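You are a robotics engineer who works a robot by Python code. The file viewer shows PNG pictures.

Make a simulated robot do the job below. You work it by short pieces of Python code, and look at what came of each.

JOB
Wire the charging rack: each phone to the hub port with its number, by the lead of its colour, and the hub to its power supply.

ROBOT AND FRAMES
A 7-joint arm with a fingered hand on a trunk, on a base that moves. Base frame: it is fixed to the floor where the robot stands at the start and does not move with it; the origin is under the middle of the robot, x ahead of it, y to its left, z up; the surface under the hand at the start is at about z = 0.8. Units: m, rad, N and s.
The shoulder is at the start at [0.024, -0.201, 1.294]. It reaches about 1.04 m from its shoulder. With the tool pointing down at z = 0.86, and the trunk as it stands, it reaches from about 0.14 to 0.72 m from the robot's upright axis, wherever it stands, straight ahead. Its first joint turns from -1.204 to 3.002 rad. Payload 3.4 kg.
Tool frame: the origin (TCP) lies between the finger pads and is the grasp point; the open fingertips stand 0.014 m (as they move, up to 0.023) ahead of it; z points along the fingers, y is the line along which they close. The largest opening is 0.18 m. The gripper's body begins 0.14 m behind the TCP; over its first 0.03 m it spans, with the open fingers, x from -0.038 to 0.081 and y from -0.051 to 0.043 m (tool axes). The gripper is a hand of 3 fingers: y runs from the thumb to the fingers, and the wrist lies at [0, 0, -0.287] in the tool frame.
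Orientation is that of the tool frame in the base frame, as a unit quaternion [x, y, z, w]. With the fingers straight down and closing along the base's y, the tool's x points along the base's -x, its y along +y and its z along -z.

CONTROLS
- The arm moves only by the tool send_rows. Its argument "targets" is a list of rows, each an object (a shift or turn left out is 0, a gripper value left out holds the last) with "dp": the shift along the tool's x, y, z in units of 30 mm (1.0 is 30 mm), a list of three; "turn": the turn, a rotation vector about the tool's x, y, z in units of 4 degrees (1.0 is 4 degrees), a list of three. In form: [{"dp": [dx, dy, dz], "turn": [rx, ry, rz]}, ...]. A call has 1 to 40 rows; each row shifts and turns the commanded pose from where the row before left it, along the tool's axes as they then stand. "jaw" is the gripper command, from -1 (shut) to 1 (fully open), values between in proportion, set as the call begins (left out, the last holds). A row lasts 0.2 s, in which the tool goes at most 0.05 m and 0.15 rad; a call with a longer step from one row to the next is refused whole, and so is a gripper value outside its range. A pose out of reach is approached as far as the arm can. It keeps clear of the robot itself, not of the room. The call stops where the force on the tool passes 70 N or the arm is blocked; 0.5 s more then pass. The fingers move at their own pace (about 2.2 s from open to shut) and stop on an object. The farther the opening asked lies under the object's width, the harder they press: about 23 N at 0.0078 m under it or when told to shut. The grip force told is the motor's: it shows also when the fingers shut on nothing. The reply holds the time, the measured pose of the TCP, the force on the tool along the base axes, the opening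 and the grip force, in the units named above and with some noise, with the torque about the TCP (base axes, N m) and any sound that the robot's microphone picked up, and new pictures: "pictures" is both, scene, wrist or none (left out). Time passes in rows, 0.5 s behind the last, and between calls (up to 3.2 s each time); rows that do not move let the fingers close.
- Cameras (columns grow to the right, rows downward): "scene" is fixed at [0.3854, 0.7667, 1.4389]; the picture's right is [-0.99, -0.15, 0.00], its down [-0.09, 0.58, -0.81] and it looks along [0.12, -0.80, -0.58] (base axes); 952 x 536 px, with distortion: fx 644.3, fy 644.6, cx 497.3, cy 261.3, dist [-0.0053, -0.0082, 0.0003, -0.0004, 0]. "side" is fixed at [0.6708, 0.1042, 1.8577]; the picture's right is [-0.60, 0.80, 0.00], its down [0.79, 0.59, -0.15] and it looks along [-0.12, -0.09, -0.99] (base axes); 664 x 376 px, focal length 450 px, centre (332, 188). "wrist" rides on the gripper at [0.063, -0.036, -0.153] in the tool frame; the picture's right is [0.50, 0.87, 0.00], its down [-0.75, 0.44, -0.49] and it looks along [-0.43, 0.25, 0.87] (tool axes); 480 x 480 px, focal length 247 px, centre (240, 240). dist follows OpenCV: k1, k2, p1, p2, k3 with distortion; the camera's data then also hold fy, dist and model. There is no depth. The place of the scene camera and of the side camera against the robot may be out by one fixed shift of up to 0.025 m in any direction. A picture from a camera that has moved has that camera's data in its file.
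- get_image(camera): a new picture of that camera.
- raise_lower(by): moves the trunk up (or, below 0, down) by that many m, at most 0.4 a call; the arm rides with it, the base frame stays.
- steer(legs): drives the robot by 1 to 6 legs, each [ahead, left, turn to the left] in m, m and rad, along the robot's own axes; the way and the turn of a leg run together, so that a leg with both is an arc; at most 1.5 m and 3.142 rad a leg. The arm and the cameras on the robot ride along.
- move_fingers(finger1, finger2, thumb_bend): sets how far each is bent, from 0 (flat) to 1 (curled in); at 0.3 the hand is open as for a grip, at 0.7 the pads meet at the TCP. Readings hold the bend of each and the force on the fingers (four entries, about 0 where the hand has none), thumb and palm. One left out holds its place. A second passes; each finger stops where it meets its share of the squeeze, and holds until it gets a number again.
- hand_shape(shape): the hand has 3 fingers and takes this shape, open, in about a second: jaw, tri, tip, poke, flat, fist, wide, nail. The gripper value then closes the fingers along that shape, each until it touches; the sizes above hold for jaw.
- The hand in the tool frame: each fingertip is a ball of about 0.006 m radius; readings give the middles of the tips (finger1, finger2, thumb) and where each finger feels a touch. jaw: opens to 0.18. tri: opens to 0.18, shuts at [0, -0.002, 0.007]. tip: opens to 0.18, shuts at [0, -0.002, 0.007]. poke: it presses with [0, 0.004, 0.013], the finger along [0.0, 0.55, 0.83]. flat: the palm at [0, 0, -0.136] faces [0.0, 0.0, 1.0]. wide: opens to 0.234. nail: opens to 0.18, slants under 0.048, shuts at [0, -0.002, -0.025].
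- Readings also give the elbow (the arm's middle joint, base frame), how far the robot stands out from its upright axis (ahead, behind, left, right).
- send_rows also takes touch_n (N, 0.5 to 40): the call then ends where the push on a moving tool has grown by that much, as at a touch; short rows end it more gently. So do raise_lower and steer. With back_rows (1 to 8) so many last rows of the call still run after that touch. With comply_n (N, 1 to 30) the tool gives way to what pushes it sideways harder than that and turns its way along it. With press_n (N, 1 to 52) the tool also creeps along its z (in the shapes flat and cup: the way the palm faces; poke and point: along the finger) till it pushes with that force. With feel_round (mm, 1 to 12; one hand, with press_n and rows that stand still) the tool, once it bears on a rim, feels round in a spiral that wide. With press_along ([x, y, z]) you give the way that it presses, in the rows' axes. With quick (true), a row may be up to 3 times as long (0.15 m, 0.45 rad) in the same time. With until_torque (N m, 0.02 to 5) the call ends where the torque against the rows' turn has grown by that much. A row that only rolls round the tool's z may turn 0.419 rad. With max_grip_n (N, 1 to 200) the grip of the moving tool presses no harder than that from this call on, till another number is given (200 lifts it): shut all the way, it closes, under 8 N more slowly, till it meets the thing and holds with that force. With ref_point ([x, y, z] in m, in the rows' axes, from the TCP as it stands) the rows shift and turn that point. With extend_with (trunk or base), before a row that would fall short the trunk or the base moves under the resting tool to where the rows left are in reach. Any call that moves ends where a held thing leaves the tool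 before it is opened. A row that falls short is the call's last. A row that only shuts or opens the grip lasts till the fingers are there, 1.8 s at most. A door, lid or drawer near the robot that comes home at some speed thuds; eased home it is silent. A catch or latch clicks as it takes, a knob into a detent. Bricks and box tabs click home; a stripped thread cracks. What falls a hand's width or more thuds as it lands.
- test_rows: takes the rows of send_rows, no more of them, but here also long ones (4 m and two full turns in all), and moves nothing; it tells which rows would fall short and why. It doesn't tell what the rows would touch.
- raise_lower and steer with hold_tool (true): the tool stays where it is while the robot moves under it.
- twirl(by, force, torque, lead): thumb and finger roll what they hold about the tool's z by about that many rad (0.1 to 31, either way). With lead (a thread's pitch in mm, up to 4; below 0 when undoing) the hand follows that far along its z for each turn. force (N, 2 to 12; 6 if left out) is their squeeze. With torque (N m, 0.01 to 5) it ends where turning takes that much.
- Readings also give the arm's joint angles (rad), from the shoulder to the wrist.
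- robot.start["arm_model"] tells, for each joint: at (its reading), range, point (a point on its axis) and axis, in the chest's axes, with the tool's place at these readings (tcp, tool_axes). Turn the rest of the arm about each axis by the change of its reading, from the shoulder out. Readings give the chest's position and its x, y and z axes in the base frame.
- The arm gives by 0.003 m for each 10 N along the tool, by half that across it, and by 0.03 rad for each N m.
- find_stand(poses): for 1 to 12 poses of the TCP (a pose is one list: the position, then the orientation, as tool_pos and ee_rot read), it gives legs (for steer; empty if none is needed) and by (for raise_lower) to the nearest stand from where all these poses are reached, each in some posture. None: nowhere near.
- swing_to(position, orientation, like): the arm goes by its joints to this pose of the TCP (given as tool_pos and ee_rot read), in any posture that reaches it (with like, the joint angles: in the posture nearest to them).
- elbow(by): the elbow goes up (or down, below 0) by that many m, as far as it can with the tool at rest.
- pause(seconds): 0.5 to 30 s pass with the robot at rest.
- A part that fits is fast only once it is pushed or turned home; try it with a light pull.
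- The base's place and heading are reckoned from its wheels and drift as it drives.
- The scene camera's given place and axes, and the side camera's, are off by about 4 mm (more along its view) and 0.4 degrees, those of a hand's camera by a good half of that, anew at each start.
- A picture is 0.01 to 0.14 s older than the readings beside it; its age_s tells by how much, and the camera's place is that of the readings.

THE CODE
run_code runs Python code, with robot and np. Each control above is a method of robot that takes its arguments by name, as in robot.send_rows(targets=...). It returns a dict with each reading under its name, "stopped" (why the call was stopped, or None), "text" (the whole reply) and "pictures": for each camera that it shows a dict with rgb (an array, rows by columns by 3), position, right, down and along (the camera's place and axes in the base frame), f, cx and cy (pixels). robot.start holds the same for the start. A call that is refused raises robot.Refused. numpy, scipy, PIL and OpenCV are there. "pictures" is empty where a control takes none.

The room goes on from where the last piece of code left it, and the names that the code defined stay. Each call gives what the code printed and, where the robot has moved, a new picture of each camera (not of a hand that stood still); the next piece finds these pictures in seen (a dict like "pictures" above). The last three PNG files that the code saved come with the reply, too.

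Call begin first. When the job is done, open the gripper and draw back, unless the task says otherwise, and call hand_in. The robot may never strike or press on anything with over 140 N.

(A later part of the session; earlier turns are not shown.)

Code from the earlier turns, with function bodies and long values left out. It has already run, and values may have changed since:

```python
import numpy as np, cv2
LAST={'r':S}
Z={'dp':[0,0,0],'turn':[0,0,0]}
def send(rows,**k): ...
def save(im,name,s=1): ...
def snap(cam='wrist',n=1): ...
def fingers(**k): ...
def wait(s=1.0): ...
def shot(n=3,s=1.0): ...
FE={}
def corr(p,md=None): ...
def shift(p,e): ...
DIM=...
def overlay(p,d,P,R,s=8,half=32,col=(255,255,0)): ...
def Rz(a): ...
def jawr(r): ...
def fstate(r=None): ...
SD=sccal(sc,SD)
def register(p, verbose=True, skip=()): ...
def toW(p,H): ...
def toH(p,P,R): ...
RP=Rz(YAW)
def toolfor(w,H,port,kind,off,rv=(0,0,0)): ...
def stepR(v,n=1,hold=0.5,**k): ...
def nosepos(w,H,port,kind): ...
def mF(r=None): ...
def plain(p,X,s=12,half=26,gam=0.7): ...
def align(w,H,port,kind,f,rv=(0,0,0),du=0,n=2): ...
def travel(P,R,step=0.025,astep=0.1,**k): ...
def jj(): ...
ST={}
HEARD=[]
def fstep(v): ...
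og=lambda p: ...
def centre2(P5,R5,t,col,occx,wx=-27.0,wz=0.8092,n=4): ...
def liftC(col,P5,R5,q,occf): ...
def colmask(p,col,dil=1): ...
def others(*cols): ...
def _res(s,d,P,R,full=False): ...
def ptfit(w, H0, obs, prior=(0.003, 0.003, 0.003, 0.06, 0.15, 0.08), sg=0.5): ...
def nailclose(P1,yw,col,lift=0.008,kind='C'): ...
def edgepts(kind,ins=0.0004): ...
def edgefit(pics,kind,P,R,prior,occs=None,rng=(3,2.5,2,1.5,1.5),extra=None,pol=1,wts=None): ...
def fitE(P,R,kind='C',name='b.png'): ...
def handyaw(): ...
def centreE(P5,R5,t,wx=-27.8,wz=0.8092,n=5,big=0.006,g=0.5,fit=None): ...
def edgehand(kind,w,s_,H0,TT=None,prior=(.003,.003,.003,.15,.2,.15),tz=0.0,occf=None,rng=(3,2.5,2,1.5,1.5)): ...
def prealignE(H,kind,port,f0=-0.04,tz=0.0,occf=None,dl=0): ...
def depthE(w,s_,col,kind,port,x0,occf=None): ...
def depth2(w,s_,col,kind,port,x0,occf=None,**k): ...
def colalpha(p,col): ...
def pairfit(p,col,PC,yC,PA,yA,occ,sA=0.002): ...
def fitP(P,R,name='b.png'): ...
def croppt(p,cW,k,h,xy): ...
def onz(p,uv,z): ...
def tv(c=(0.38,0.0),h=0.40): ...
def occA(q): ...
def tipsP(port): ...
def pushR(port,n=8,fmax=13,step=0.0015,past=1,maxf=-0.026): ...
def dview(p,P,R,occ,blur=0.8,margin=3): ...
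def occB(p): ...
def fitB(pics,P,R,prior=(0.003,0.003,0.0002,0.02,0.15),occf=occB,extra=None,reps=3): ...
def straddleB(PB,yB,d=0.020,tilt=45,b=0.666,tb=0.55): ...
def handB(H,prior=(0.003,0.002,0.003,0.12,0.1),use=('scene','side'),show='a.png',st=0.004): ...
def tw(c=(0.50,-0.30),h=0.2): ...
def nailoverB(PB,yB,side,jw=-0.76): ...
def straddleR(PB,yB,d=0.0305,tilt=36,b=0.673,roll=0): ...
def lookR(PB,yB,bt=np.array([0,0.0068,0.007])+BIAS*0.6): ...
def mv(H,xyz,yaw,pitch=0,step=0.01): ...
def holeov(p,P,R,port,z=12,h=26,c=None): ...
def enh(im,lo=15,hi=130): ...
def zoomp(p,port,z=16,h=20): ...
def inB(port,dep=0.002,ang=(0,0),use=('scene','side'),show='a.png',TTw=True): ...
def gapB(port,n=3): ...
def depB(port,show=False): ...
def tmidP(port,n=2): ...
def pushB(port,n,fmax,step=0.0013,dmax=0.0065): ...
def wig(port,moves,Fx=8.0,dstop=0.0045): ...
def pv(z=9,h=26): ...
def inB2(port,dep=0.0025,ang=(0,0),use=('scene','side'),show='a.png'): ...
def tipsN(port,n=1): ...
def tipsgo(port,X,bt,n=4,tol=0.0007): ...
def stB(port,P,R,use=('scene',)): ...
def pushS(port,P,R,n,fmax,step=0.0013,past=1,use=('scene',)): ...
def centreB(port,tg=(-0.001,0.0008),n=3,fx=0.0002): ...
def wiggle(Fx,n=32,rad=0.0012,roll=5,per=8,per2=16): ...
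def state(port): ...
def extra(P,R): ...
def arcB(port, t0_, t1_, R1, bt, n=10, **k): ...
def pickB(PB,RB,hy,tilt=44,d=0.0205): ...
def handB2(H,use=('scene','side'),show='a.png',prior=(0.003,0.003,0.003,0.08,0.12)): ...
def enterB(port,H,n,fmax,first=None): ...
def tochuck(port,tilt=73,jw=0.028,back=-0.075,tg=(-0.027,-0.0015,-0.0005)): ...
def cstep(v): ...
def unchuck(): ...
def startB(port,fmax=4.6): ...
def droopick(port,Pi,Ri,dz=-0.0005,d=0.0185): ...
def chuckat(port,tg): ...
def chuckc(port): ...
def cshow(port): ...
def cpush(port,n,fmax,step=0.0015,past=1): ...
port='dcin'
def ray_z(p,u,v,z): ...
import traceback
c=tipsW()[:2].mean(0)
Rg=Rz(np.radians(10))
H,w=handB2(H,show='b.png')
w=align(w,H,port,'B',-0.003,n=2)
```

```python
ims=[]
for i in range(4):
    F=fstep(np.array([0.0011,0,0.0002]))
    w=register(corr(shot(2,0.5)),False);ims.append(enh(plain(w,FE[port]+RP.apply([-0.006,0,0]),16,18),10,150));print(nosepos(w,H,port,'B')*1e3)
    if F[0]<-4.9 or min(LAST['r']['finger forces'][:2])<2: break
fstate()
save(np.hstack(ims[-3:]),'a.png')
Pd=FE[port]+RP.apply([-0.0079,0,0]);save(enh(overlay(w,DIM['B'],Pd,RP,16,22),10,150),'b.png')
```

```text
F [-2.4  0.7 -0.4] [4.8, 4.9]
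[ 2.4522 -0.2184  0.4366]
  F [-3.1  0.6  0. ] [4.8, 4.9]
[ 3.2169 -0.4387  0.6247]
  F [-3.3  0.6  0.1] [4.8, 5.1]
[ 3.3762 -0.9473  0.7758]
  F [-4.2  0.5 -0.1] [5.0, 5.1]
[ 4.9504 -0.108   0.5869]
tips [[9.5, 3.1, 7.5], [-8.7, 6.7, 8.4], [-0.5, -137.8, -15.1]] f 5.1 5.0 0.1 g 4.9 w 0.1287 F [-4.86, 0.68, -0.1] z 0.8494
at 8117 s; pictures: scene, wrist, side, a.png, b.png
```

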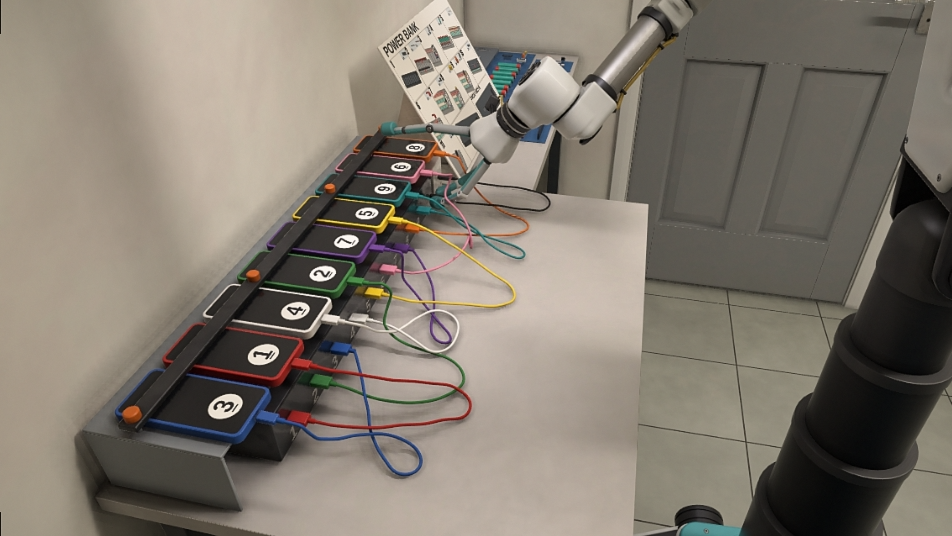

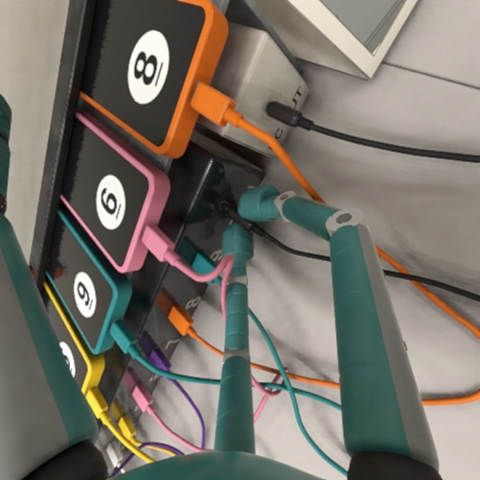

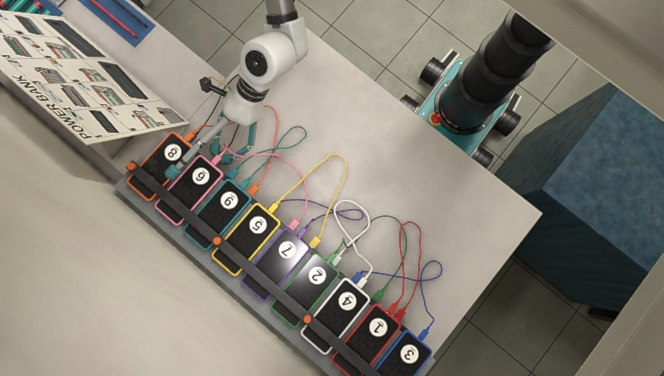

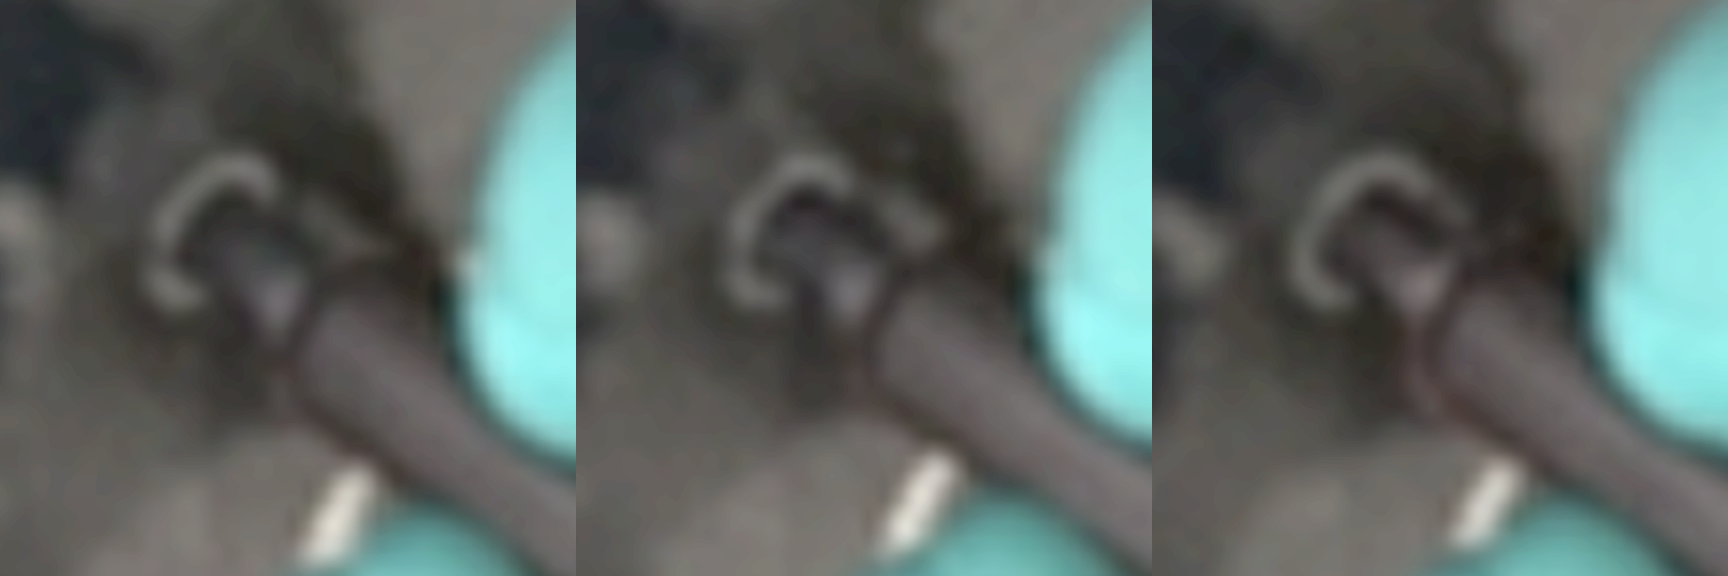

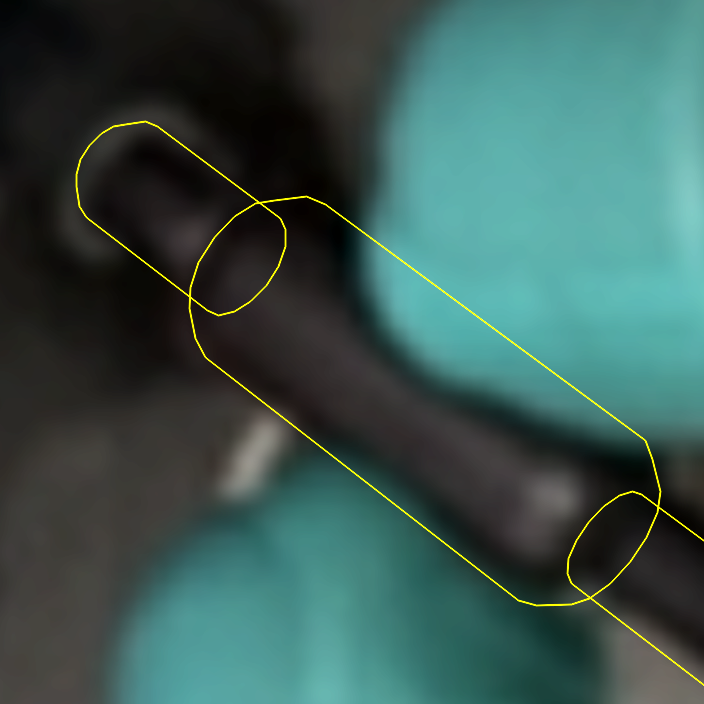

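```python
try:
    Pi,Ri,d,rr=startB(port,fmax=5.2);print(d,rr)
except Exception as e: traceback.print_exc()
w=register(corr(shot(2,0.5)),False);s_=shift(snap('scene',2),SD)
Pd=FE[port]+RP.apply([-0.0079,0,0]);save(np.hstack([enh(overlay(w,DIM['B'],Pd,RP,12,28),10,170),enh(overlay(s_,DIM['B'],Pd,RP,21,16),10,170)]),'a.png')
```

```text
F [-4.7  0.3  0.2] [5.0, 5.2]
  F [-1.8  0.8 -0.1] [3.2, 3.8]
  F [-3.2  0.5 -0.2] [3.7, 3.8]
  F [-3.7  0.6 -0.4] [3.8, 4.3]
  F [-3.6  0.5 -0.3] [3.9, 4.1]
  F [-3.7  0.2 -0.4] [4.1, 4.2]
  F [-2.8  0.4  0.6] [3.8, 3.9]
  F [-0.7  0.6  0.5] [3.3, 3.6]
    depth 7.9 rear [-25.   -1.3   0.1] tips/plug [[-36.4, -12.8, 1.6], [-31.8, 12.3, 1.2]]
0.007927150403941407 [-0.025  -0.0013  0.0001]
at 8131 s; pictures: scene, wrist, side, b.png, a.png
```

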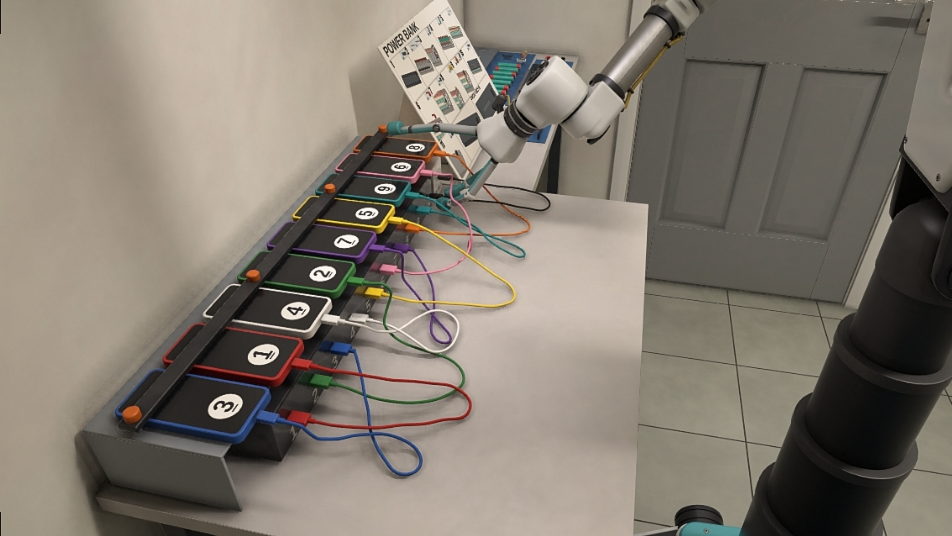

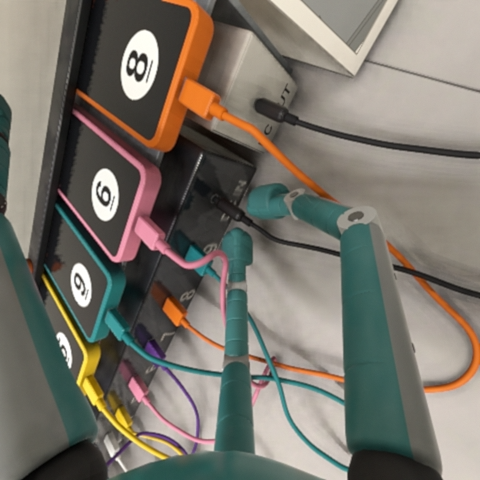

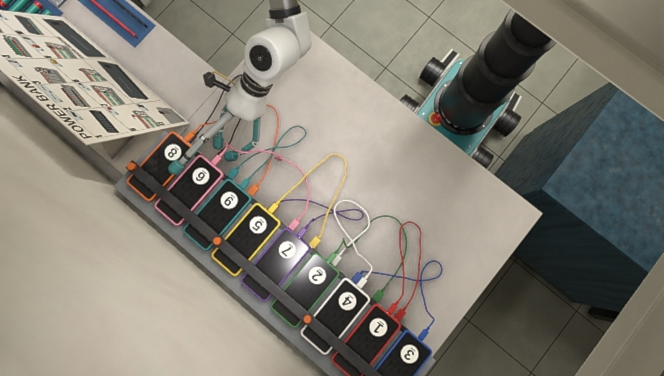

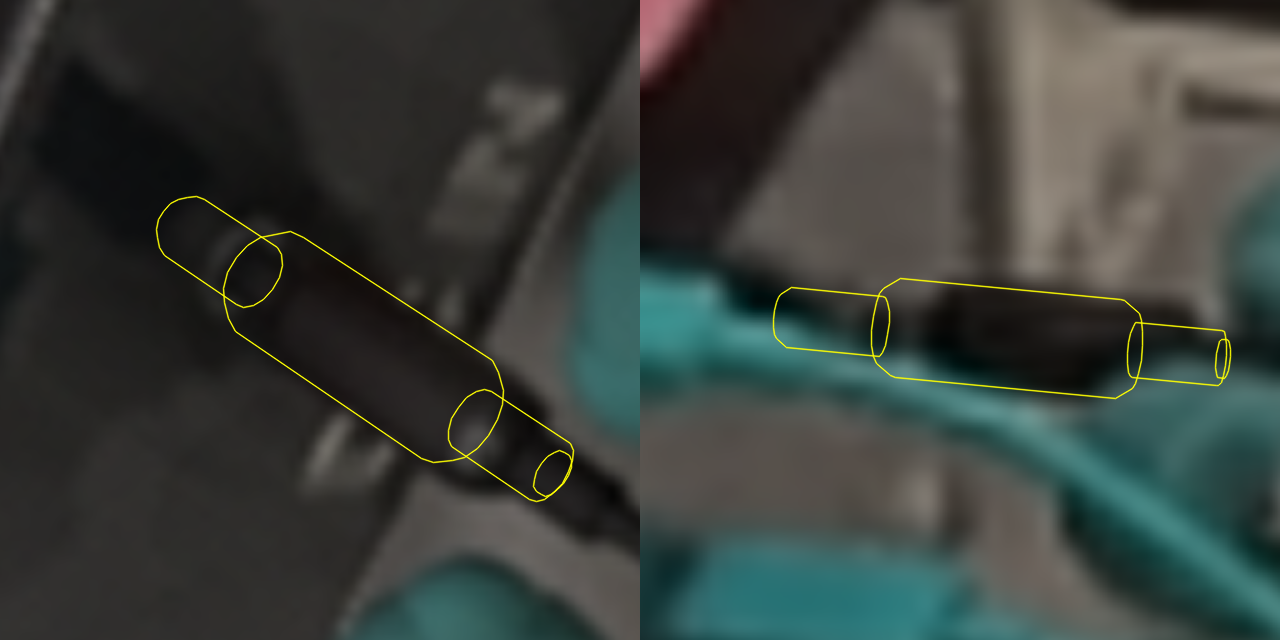

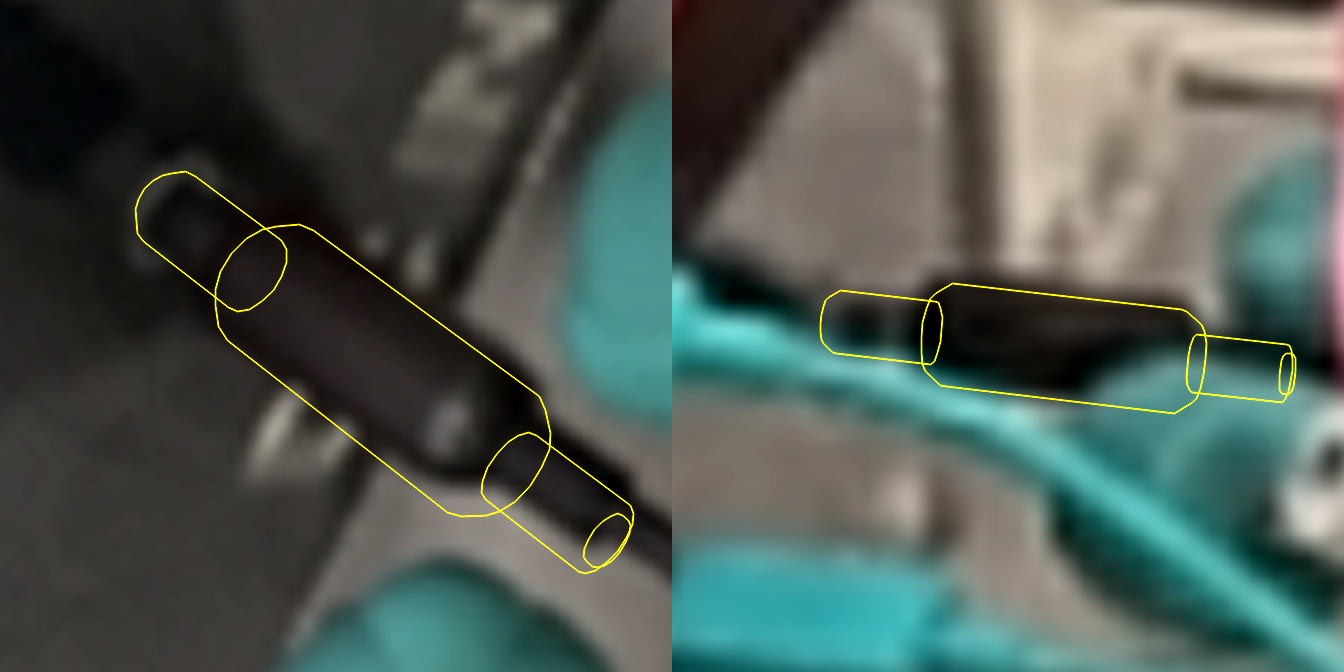

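```python
tochuck(port,jw=0.019,back=-0.07,tg=(0,-0.0017,-0.002))
w=register(corr(shot(2,0.5)),False);s_=shift(snap('scene',2),SD)
Pd=FE[port]+RP.apply([-0.0077,0,0]);save(np.hstack([enh(overlay(w,DIM['B'],Pd,RP,12,28),10,170),enh(overlay(s_,DIM['B'],Pd,RP,21,16),10,170)]),'b.png')
print(mF(LAST['r']))
```

```text
None
None
tips [[17.1, 8.5, 7.6], [-16.8, 9.3, 7.2], [-0.5, -20.0, 6.8]] f 0.0 0.0 0.0 g 0.0 w 0.0262 F [0.09, -0.12, 0.17] z 0.8493
q [0.54, 1.12, -1.61, 1.5, -1.13, -0.87, -0.56] elbow [0.15, -0.38, 1.2]
None [[ 0.6194 -0.2596  0.8266]
 [ 0.6218 -0.2254  0.8276]
 [ 0.6292 -0.242   0.8557]]
no rack features
[-0.3583 -0.0402  0.23  ]
at 8142 s; pictures: scene, wrist, side, a.png, b.png
```

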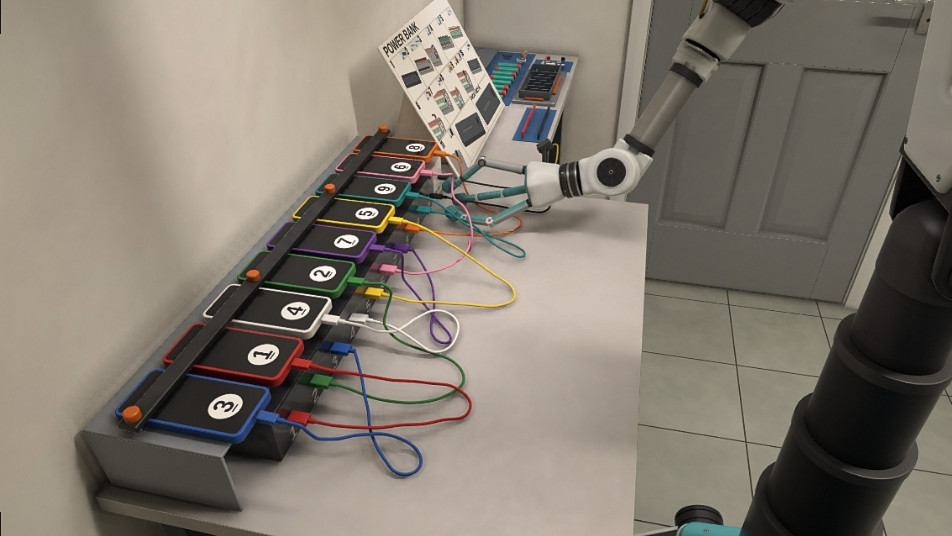

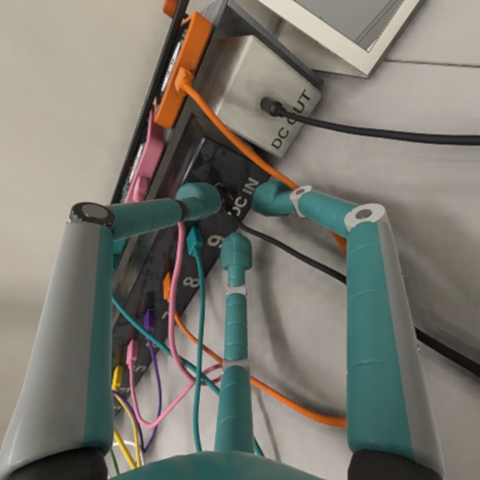

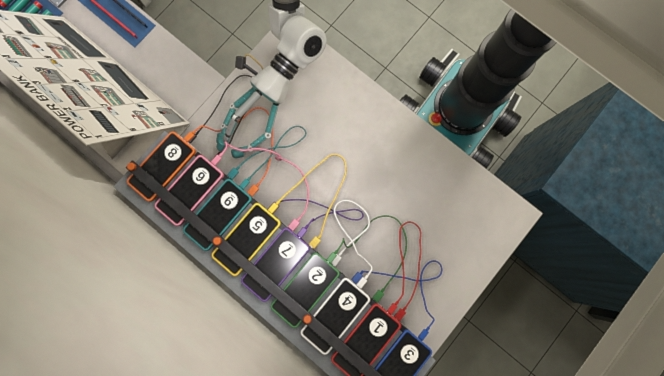

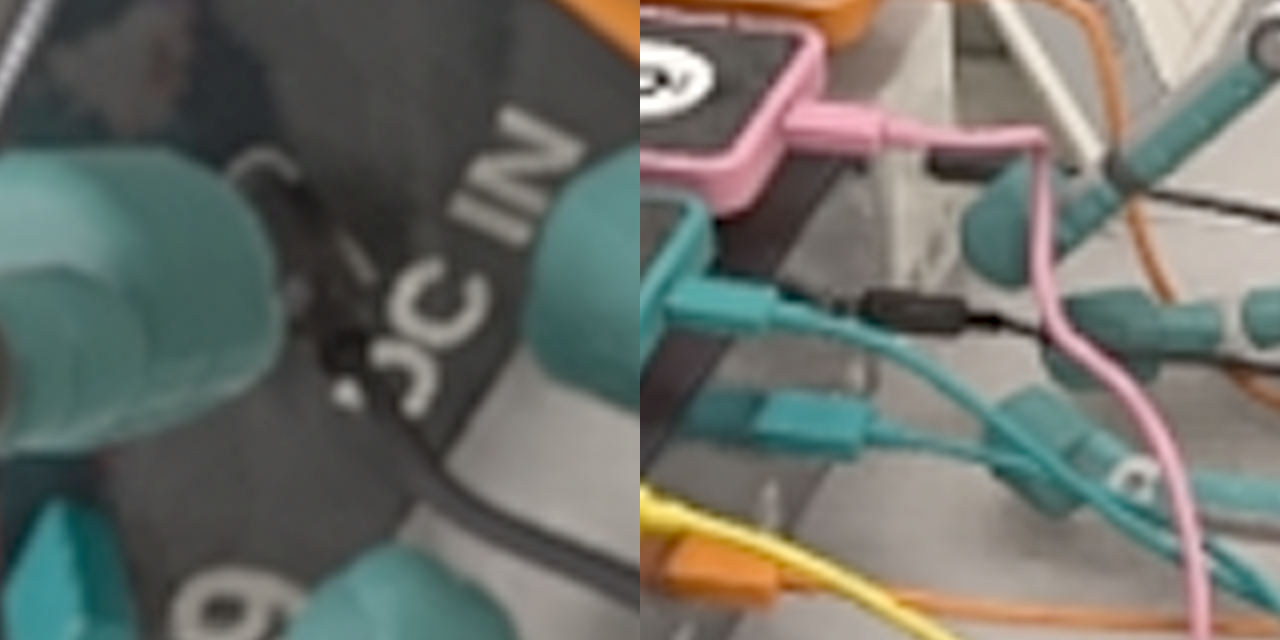

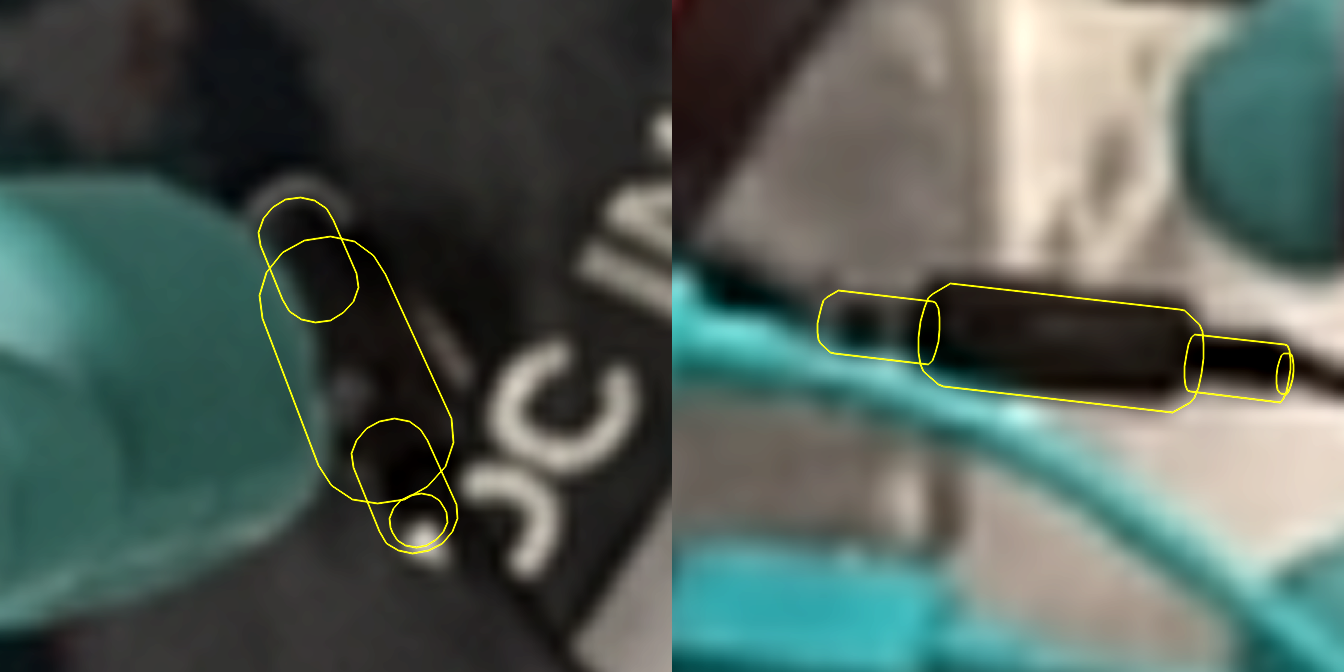

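```python
chuckat(port,(-0.0245,-0.002,-0.0013))
ST['F0']=mF(wait(0.6));ST['n0']=len(HEARD)
send([Z]*4,jaw=-1,max_grip_n=6);fstate();print(chuckc(port)*1e3)
w=corr(shot(2,0.5));s_=shift(snap('scene',2),SD);c=FE[port]+RP.apply([-0.02,0,0]);save(np.hstack([enh(plain(w,c,9,36),10,190),plain(s_,c,18,18)]),'a.png')
```

```text
None
  c [-22.3  -2.7  -2.3]
  c [-24.1  -1.4  -1.6]
tips [[9.9, 6.6, 6.6], [-9.1, 4.6, 7.2], [1.2, -10.3, 7.4]] f 4.0 3.7 4.9 g 3.7 w 0.0083 F [0.05, -0.24, 0.52] z 0.8397
[-22.8096  -1.1516  -1.1023]
at 8149 s; pictures: scene, wrist, side, a.png
```

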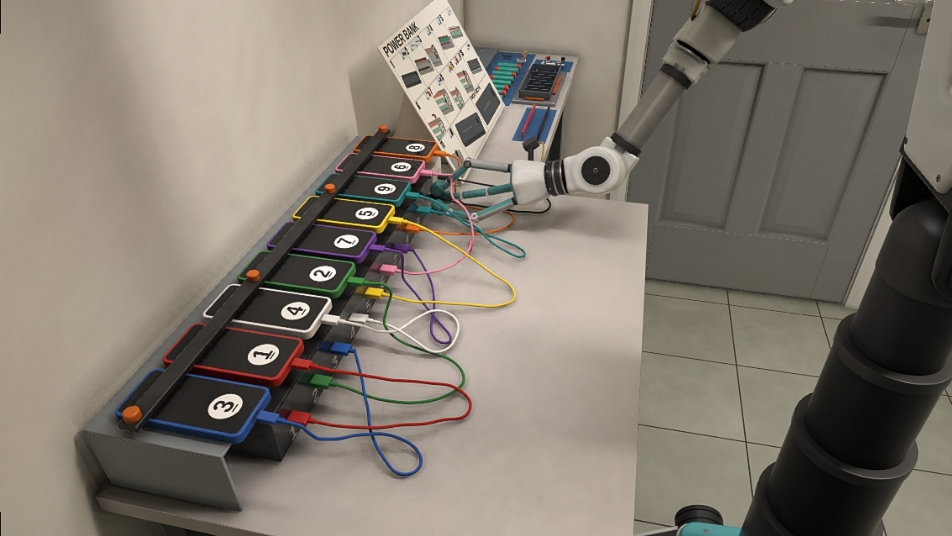

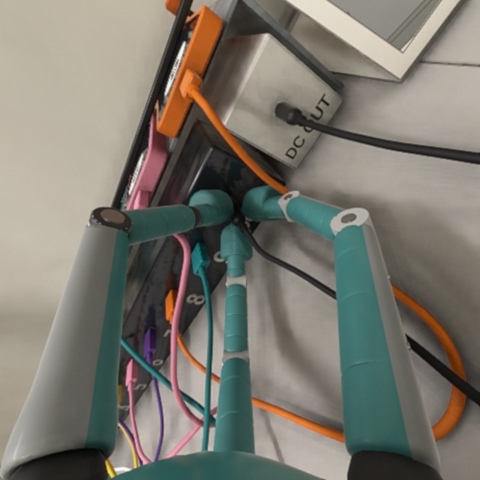

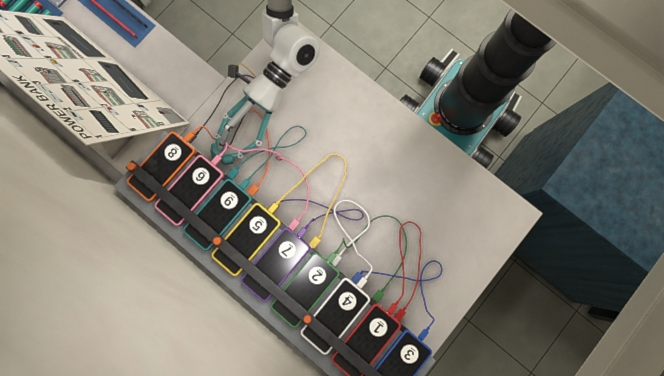

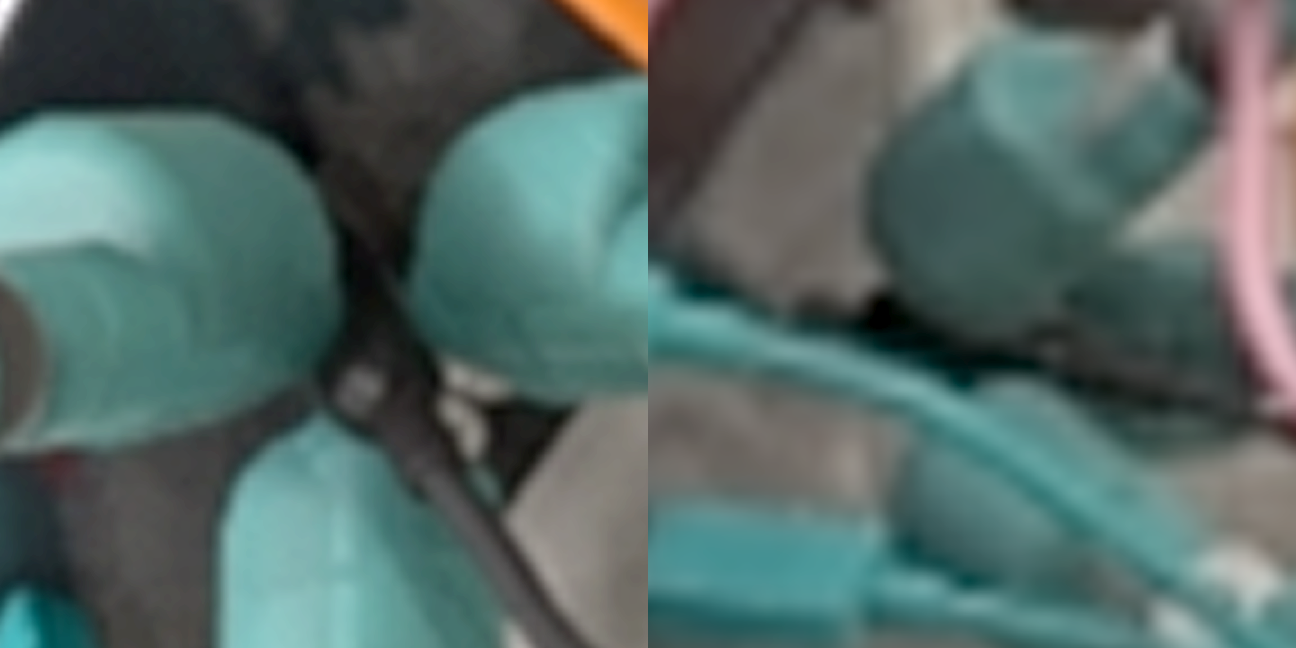

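```python
cstep([0.0012,0.0002,0.0003])
send([Z]*3,jaw=-1,max_grip_n=12);fstate()
n0=len(HEARD)
cpush(port,9,13)
print(HEARD[n0:])
```

```text
F [-0.3 -0.8  0.6] 4.2 3.6 4.5 c [-22.8  -1.2  -0.8] []
tips [[9.8, 4.6, 7.2], [-9.1, 4.6, 7.2], [0.3, -8.7, 6.8]] f 7.1 7.1 7.2 g 9.2 w 0.0069 F [-0.23, -0.53, 1.02] z 0.8406
  F [-1.9 -0.4  0.9] 9.7 10.1 10.2 c [-23.   -2.3  -1.8] []
  F [-2.9 -0.3  1.2] 10.0 10.1 10.7 c [-21.6  -1.   -2.8] []
  F [-4.5 -0.9  1.2] 10.4 10.6 10.7 c [-21.5  -1.8  -2.1] []
  F [-5.5 -0.8  2. ] 10.6 10.4 10.9 c [-20.7  -1.5  -2.3] []
  F [-8.  -1.2  2.2] 10.9 10.6 11.4 c [-21.2  -1.1  -2.1] []
  F [-8.3 -1.4  1.6] 11.0 10.5 10.8 c [-21.2  -0.5  -2.4] []
  F [-10.   -1.    1.9] 11.1 10.8 11.0 c [-20.4  -1.3  -2.4] []
  F [-10.7  -1.5   2. ] 11.2 10.8 11.6 c [-20.3  -1.6  -2.2] []
  F [-11.6  -2.4   2.1] 11.5 10.7 11.2 c [-19.4  -1.1  -2.5] []
tips [[9.0, 1.8, 5.7], [-8.0, 5.0, 6.6], [-0.3, -0.9, 3.3]] f 11.5 10.7 11.2 g 12.2 w 0.0075 F [-11.85, -1.16, 2.0] z 0.8455
[]
at 8160 s; pictures: scene, wrist, side, a.png
```

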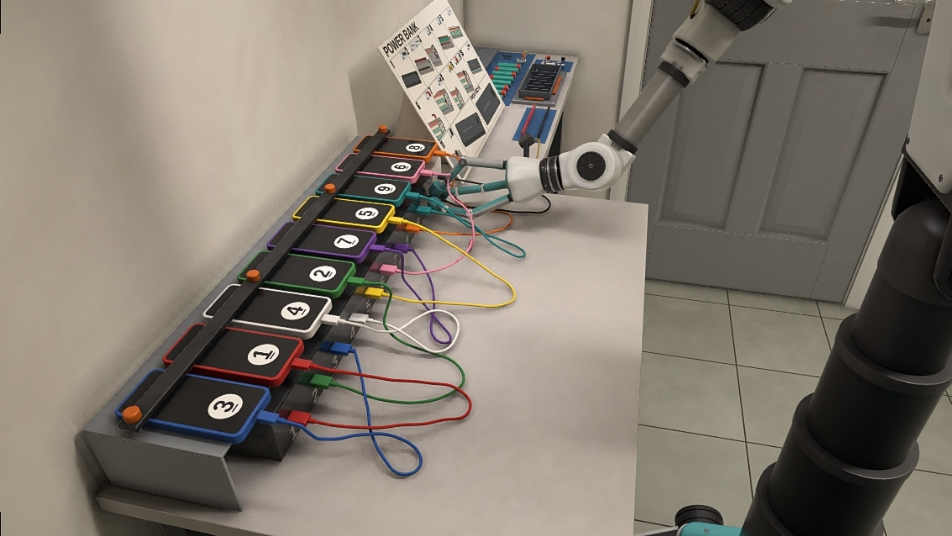

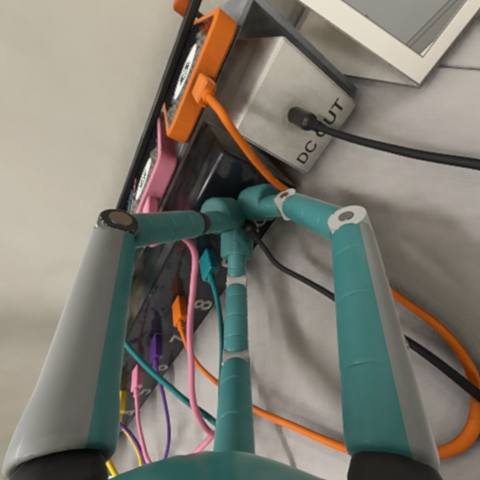

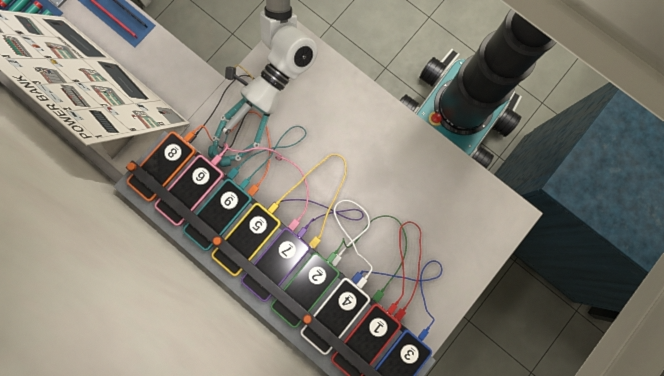

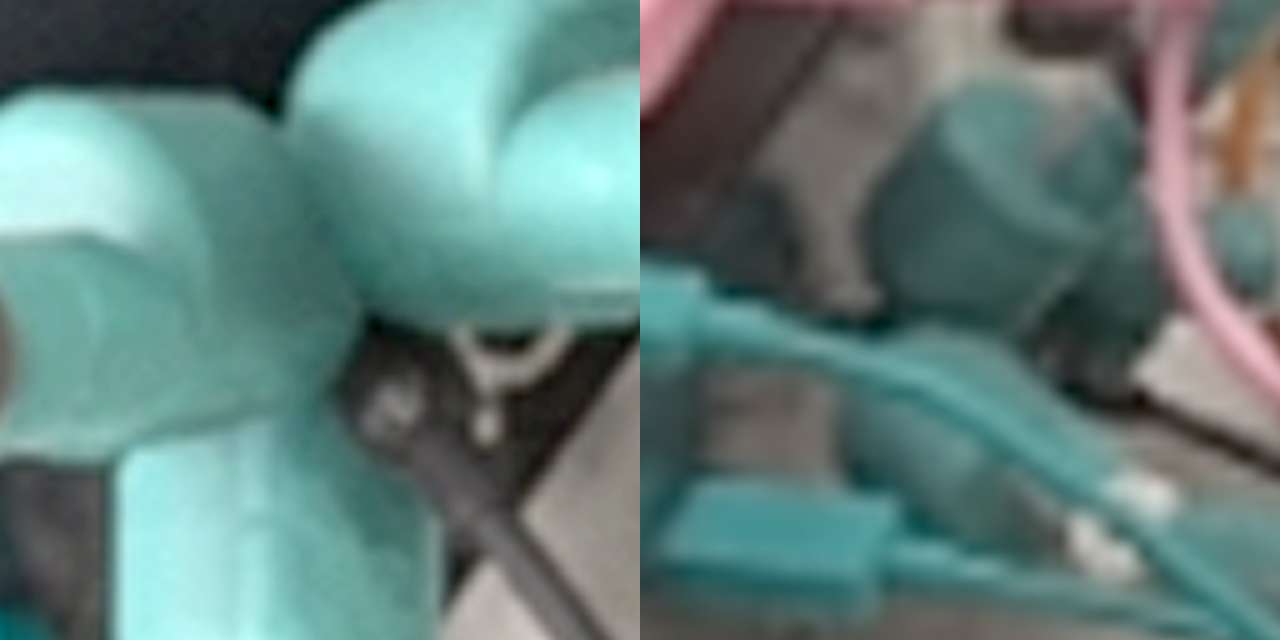

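```python
for i in range(4):
    F,c=cstep([-0.0025,0,-0.0008])
    if F[0]>-4: break
fstate()
send([Z]*4,jaw=jawr(0.017));fstate()
stepR([-0.018,0,0],n=3,hold=0,touch_n=3)
w=corr(shot(2,0.5));s_=shift(snap('scene',2),SD)
Pd=FE[port]+RP.apply([-0.0077,0,0]);save(np.hstack([enh(overlay(w,DIM['B'],Pd,RP,12,28),10,170),enh(overlay(s_,DIM['B'],Pd,RP,21,16),10,170)]),'b.png')
```

```text
F [-8.3 -1.3  3.1] 10.8 10.2 11.6 c [-19.4  -0.8  -2.3] []
  F [-4.7 -0.4  2.9] 10.0 9.8 10.9 c [-21.2   0.1  -2.3] []
  F [-0.7 -1.3  2. ] 9.4 9.6 10.1 c [-20.   -0.6  -3.5] []
tips [[8.0, 1.3, 5.8], [-8.1, 4.1, 6.9], [0.1, -0.9, 4.0]] f 9.4 9.6 10.1 g 11.4 w 0.0074 F [-0.92, -1.25, 1.86] z 0.8449
tips [[15.0, 8.6, 7.2], [-15.7, 8.7, 6.4], [0.2, -17.5, 8.3]] f 0.0 0.1 0.0 g 0.0 w 0.0223 F [-0.21, -0.5, 0.42] z 0.8436
at 8167 s; pictures: scene, wrist, side, b.png
```

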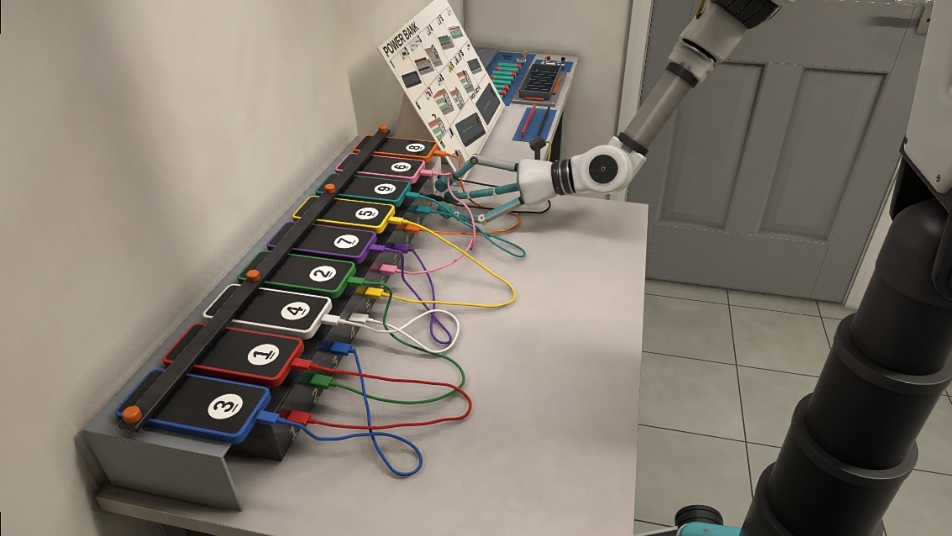

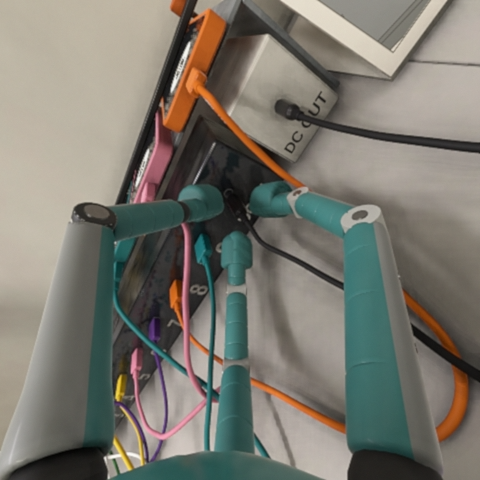

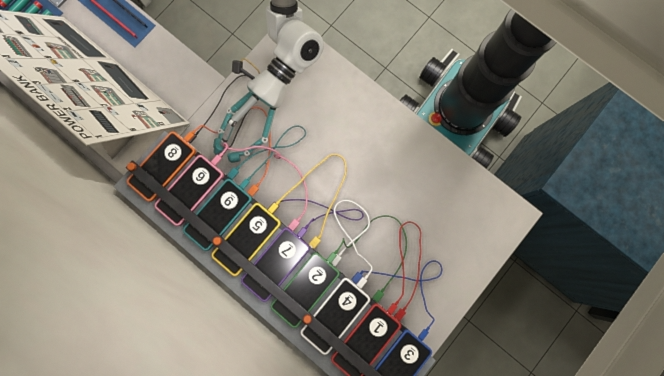

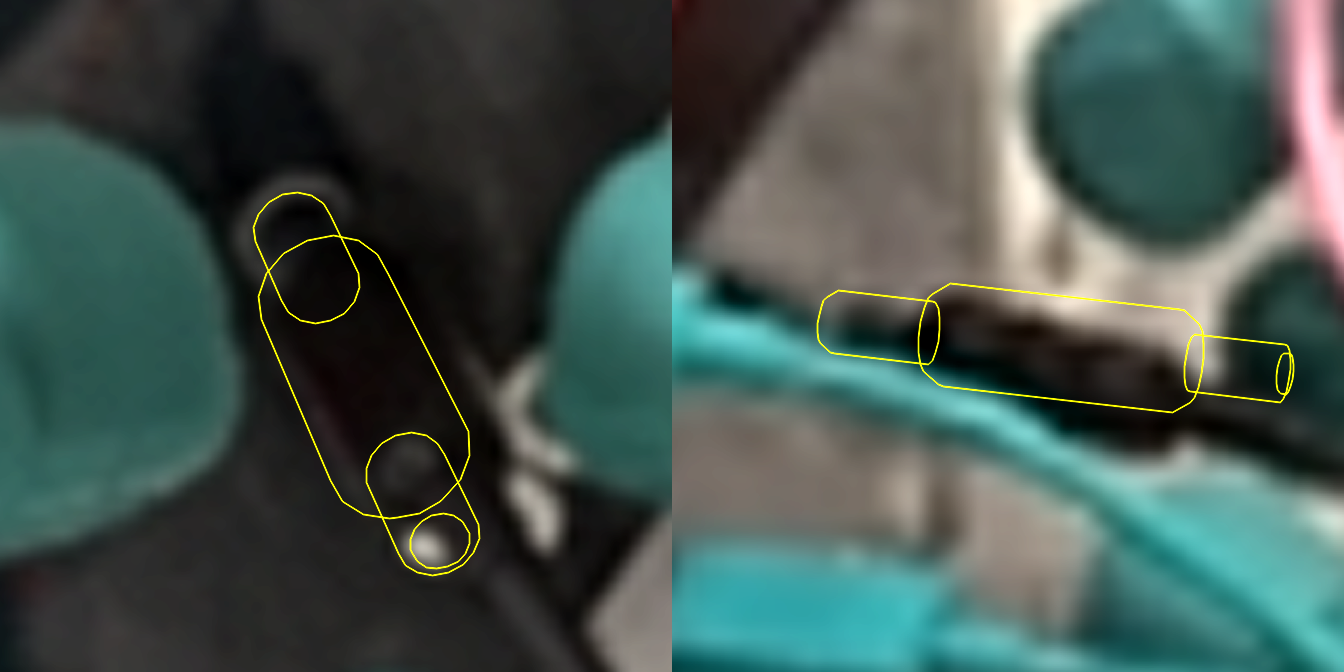

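```python
send([Z],max_grip_n=30)
chuckat(port,(-0.0250,0.0,-0.0040))
ST['F0']=mF(wait(0.5));ST['n0']=len(HEARD)
def tri(b,bt=None):
    r=fingers(finger1=b,finger2=b,thumb_bend=b if bt is None else bt);fstate();print('   bend',r['bend'],'c',(chuckc(port)*1e3).round(1));return r
tri(0.674);tri(0.684);r=tri(0.692)
ff=r['finger forces']
if min(ff[0],ff[1],ff[4])>1.5:
    for i in range(4):
        c=chuckc(port)
        if c[2]>-0.0003: break
        cstep([0.0005,np.clip(0.6*(-0.0008-c[1]),-0.0008,0.0008),0.0013])
    fstate()
w=corr(shot(1,0.5));s_=shift(snap('scene',2),SD)
save(np.hstack([enh(overlay(w,DIM['B'],Pd,RP,12,28),10,170),enh(overlay(s_,DIM['B'],Pd,RP,21,16),10,170)]),'b.png')
```

```text
None
  c [-24.6   1.   -4. ]
  c [-24.9   0.7  -3.7]
tips [[12.3, 7.2, 6.7], [-11.6, 7.0, 7.3], [-0.4, -12.7, 7.5]] f 0.2 0.1 2.0 g 1.4 w 0.0084 F [-0.22, 0.01, 0.43] z 0.8373
   bend [0.67, 0.67, 0.68] c [nan nan nan]
tips [[10.3, 1.8, 6.5], [-10.5, 4.8, 6.8], [0.4, -10.6, 6.9]] f 3.7 0.5 4.3 g 4.2 w 0.0005 F [-0.89, -0.82, 2.34] z 0.8376
   bend [0.69, 0.68, 0.69] c [-24.8  -0.8  -3.1]
tips [[8.9, 6.6, 9.7], [-9.1, 5.7, 8.1], [-0.1, -7.8, 6.7]] f 6.3 4.2 3.4 g 7.5 w 0.0026 F [-1.64, -0.88, 3.19] z 0.838
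   bend [0.67, 0.68, 0.69] c [-23.4   0.   -4.5]
  F [-1.2 -0.8  2.4] 6.2 4.2 2.6 c [-24.3  -0.1  -4.1] []
  F [-1.3 -0.6  0.6] 6.0 4.4 1.7 c [-23.6  -0.5  -4.9] []
  F [-1.8 -0.4  0.5] 5.8 4.6 1.3 c [-24.3   0.8  -3.3] []
  F [-0.2 -0.1  0.6] 2.3 2.8 0.0 c [nan nan nan] []
tips [[6.1, 11.4, 9.0], [-11.7, 1.5, 7.5], [-0.4, -8.6, 6.5]] f 2.3 2.8 0.0 g 2.1 w 0.0064 F [-0.4, -0.17, 0.49] z 0.842
at 8179 s; pictures: scene, wrist, side, b.png
```

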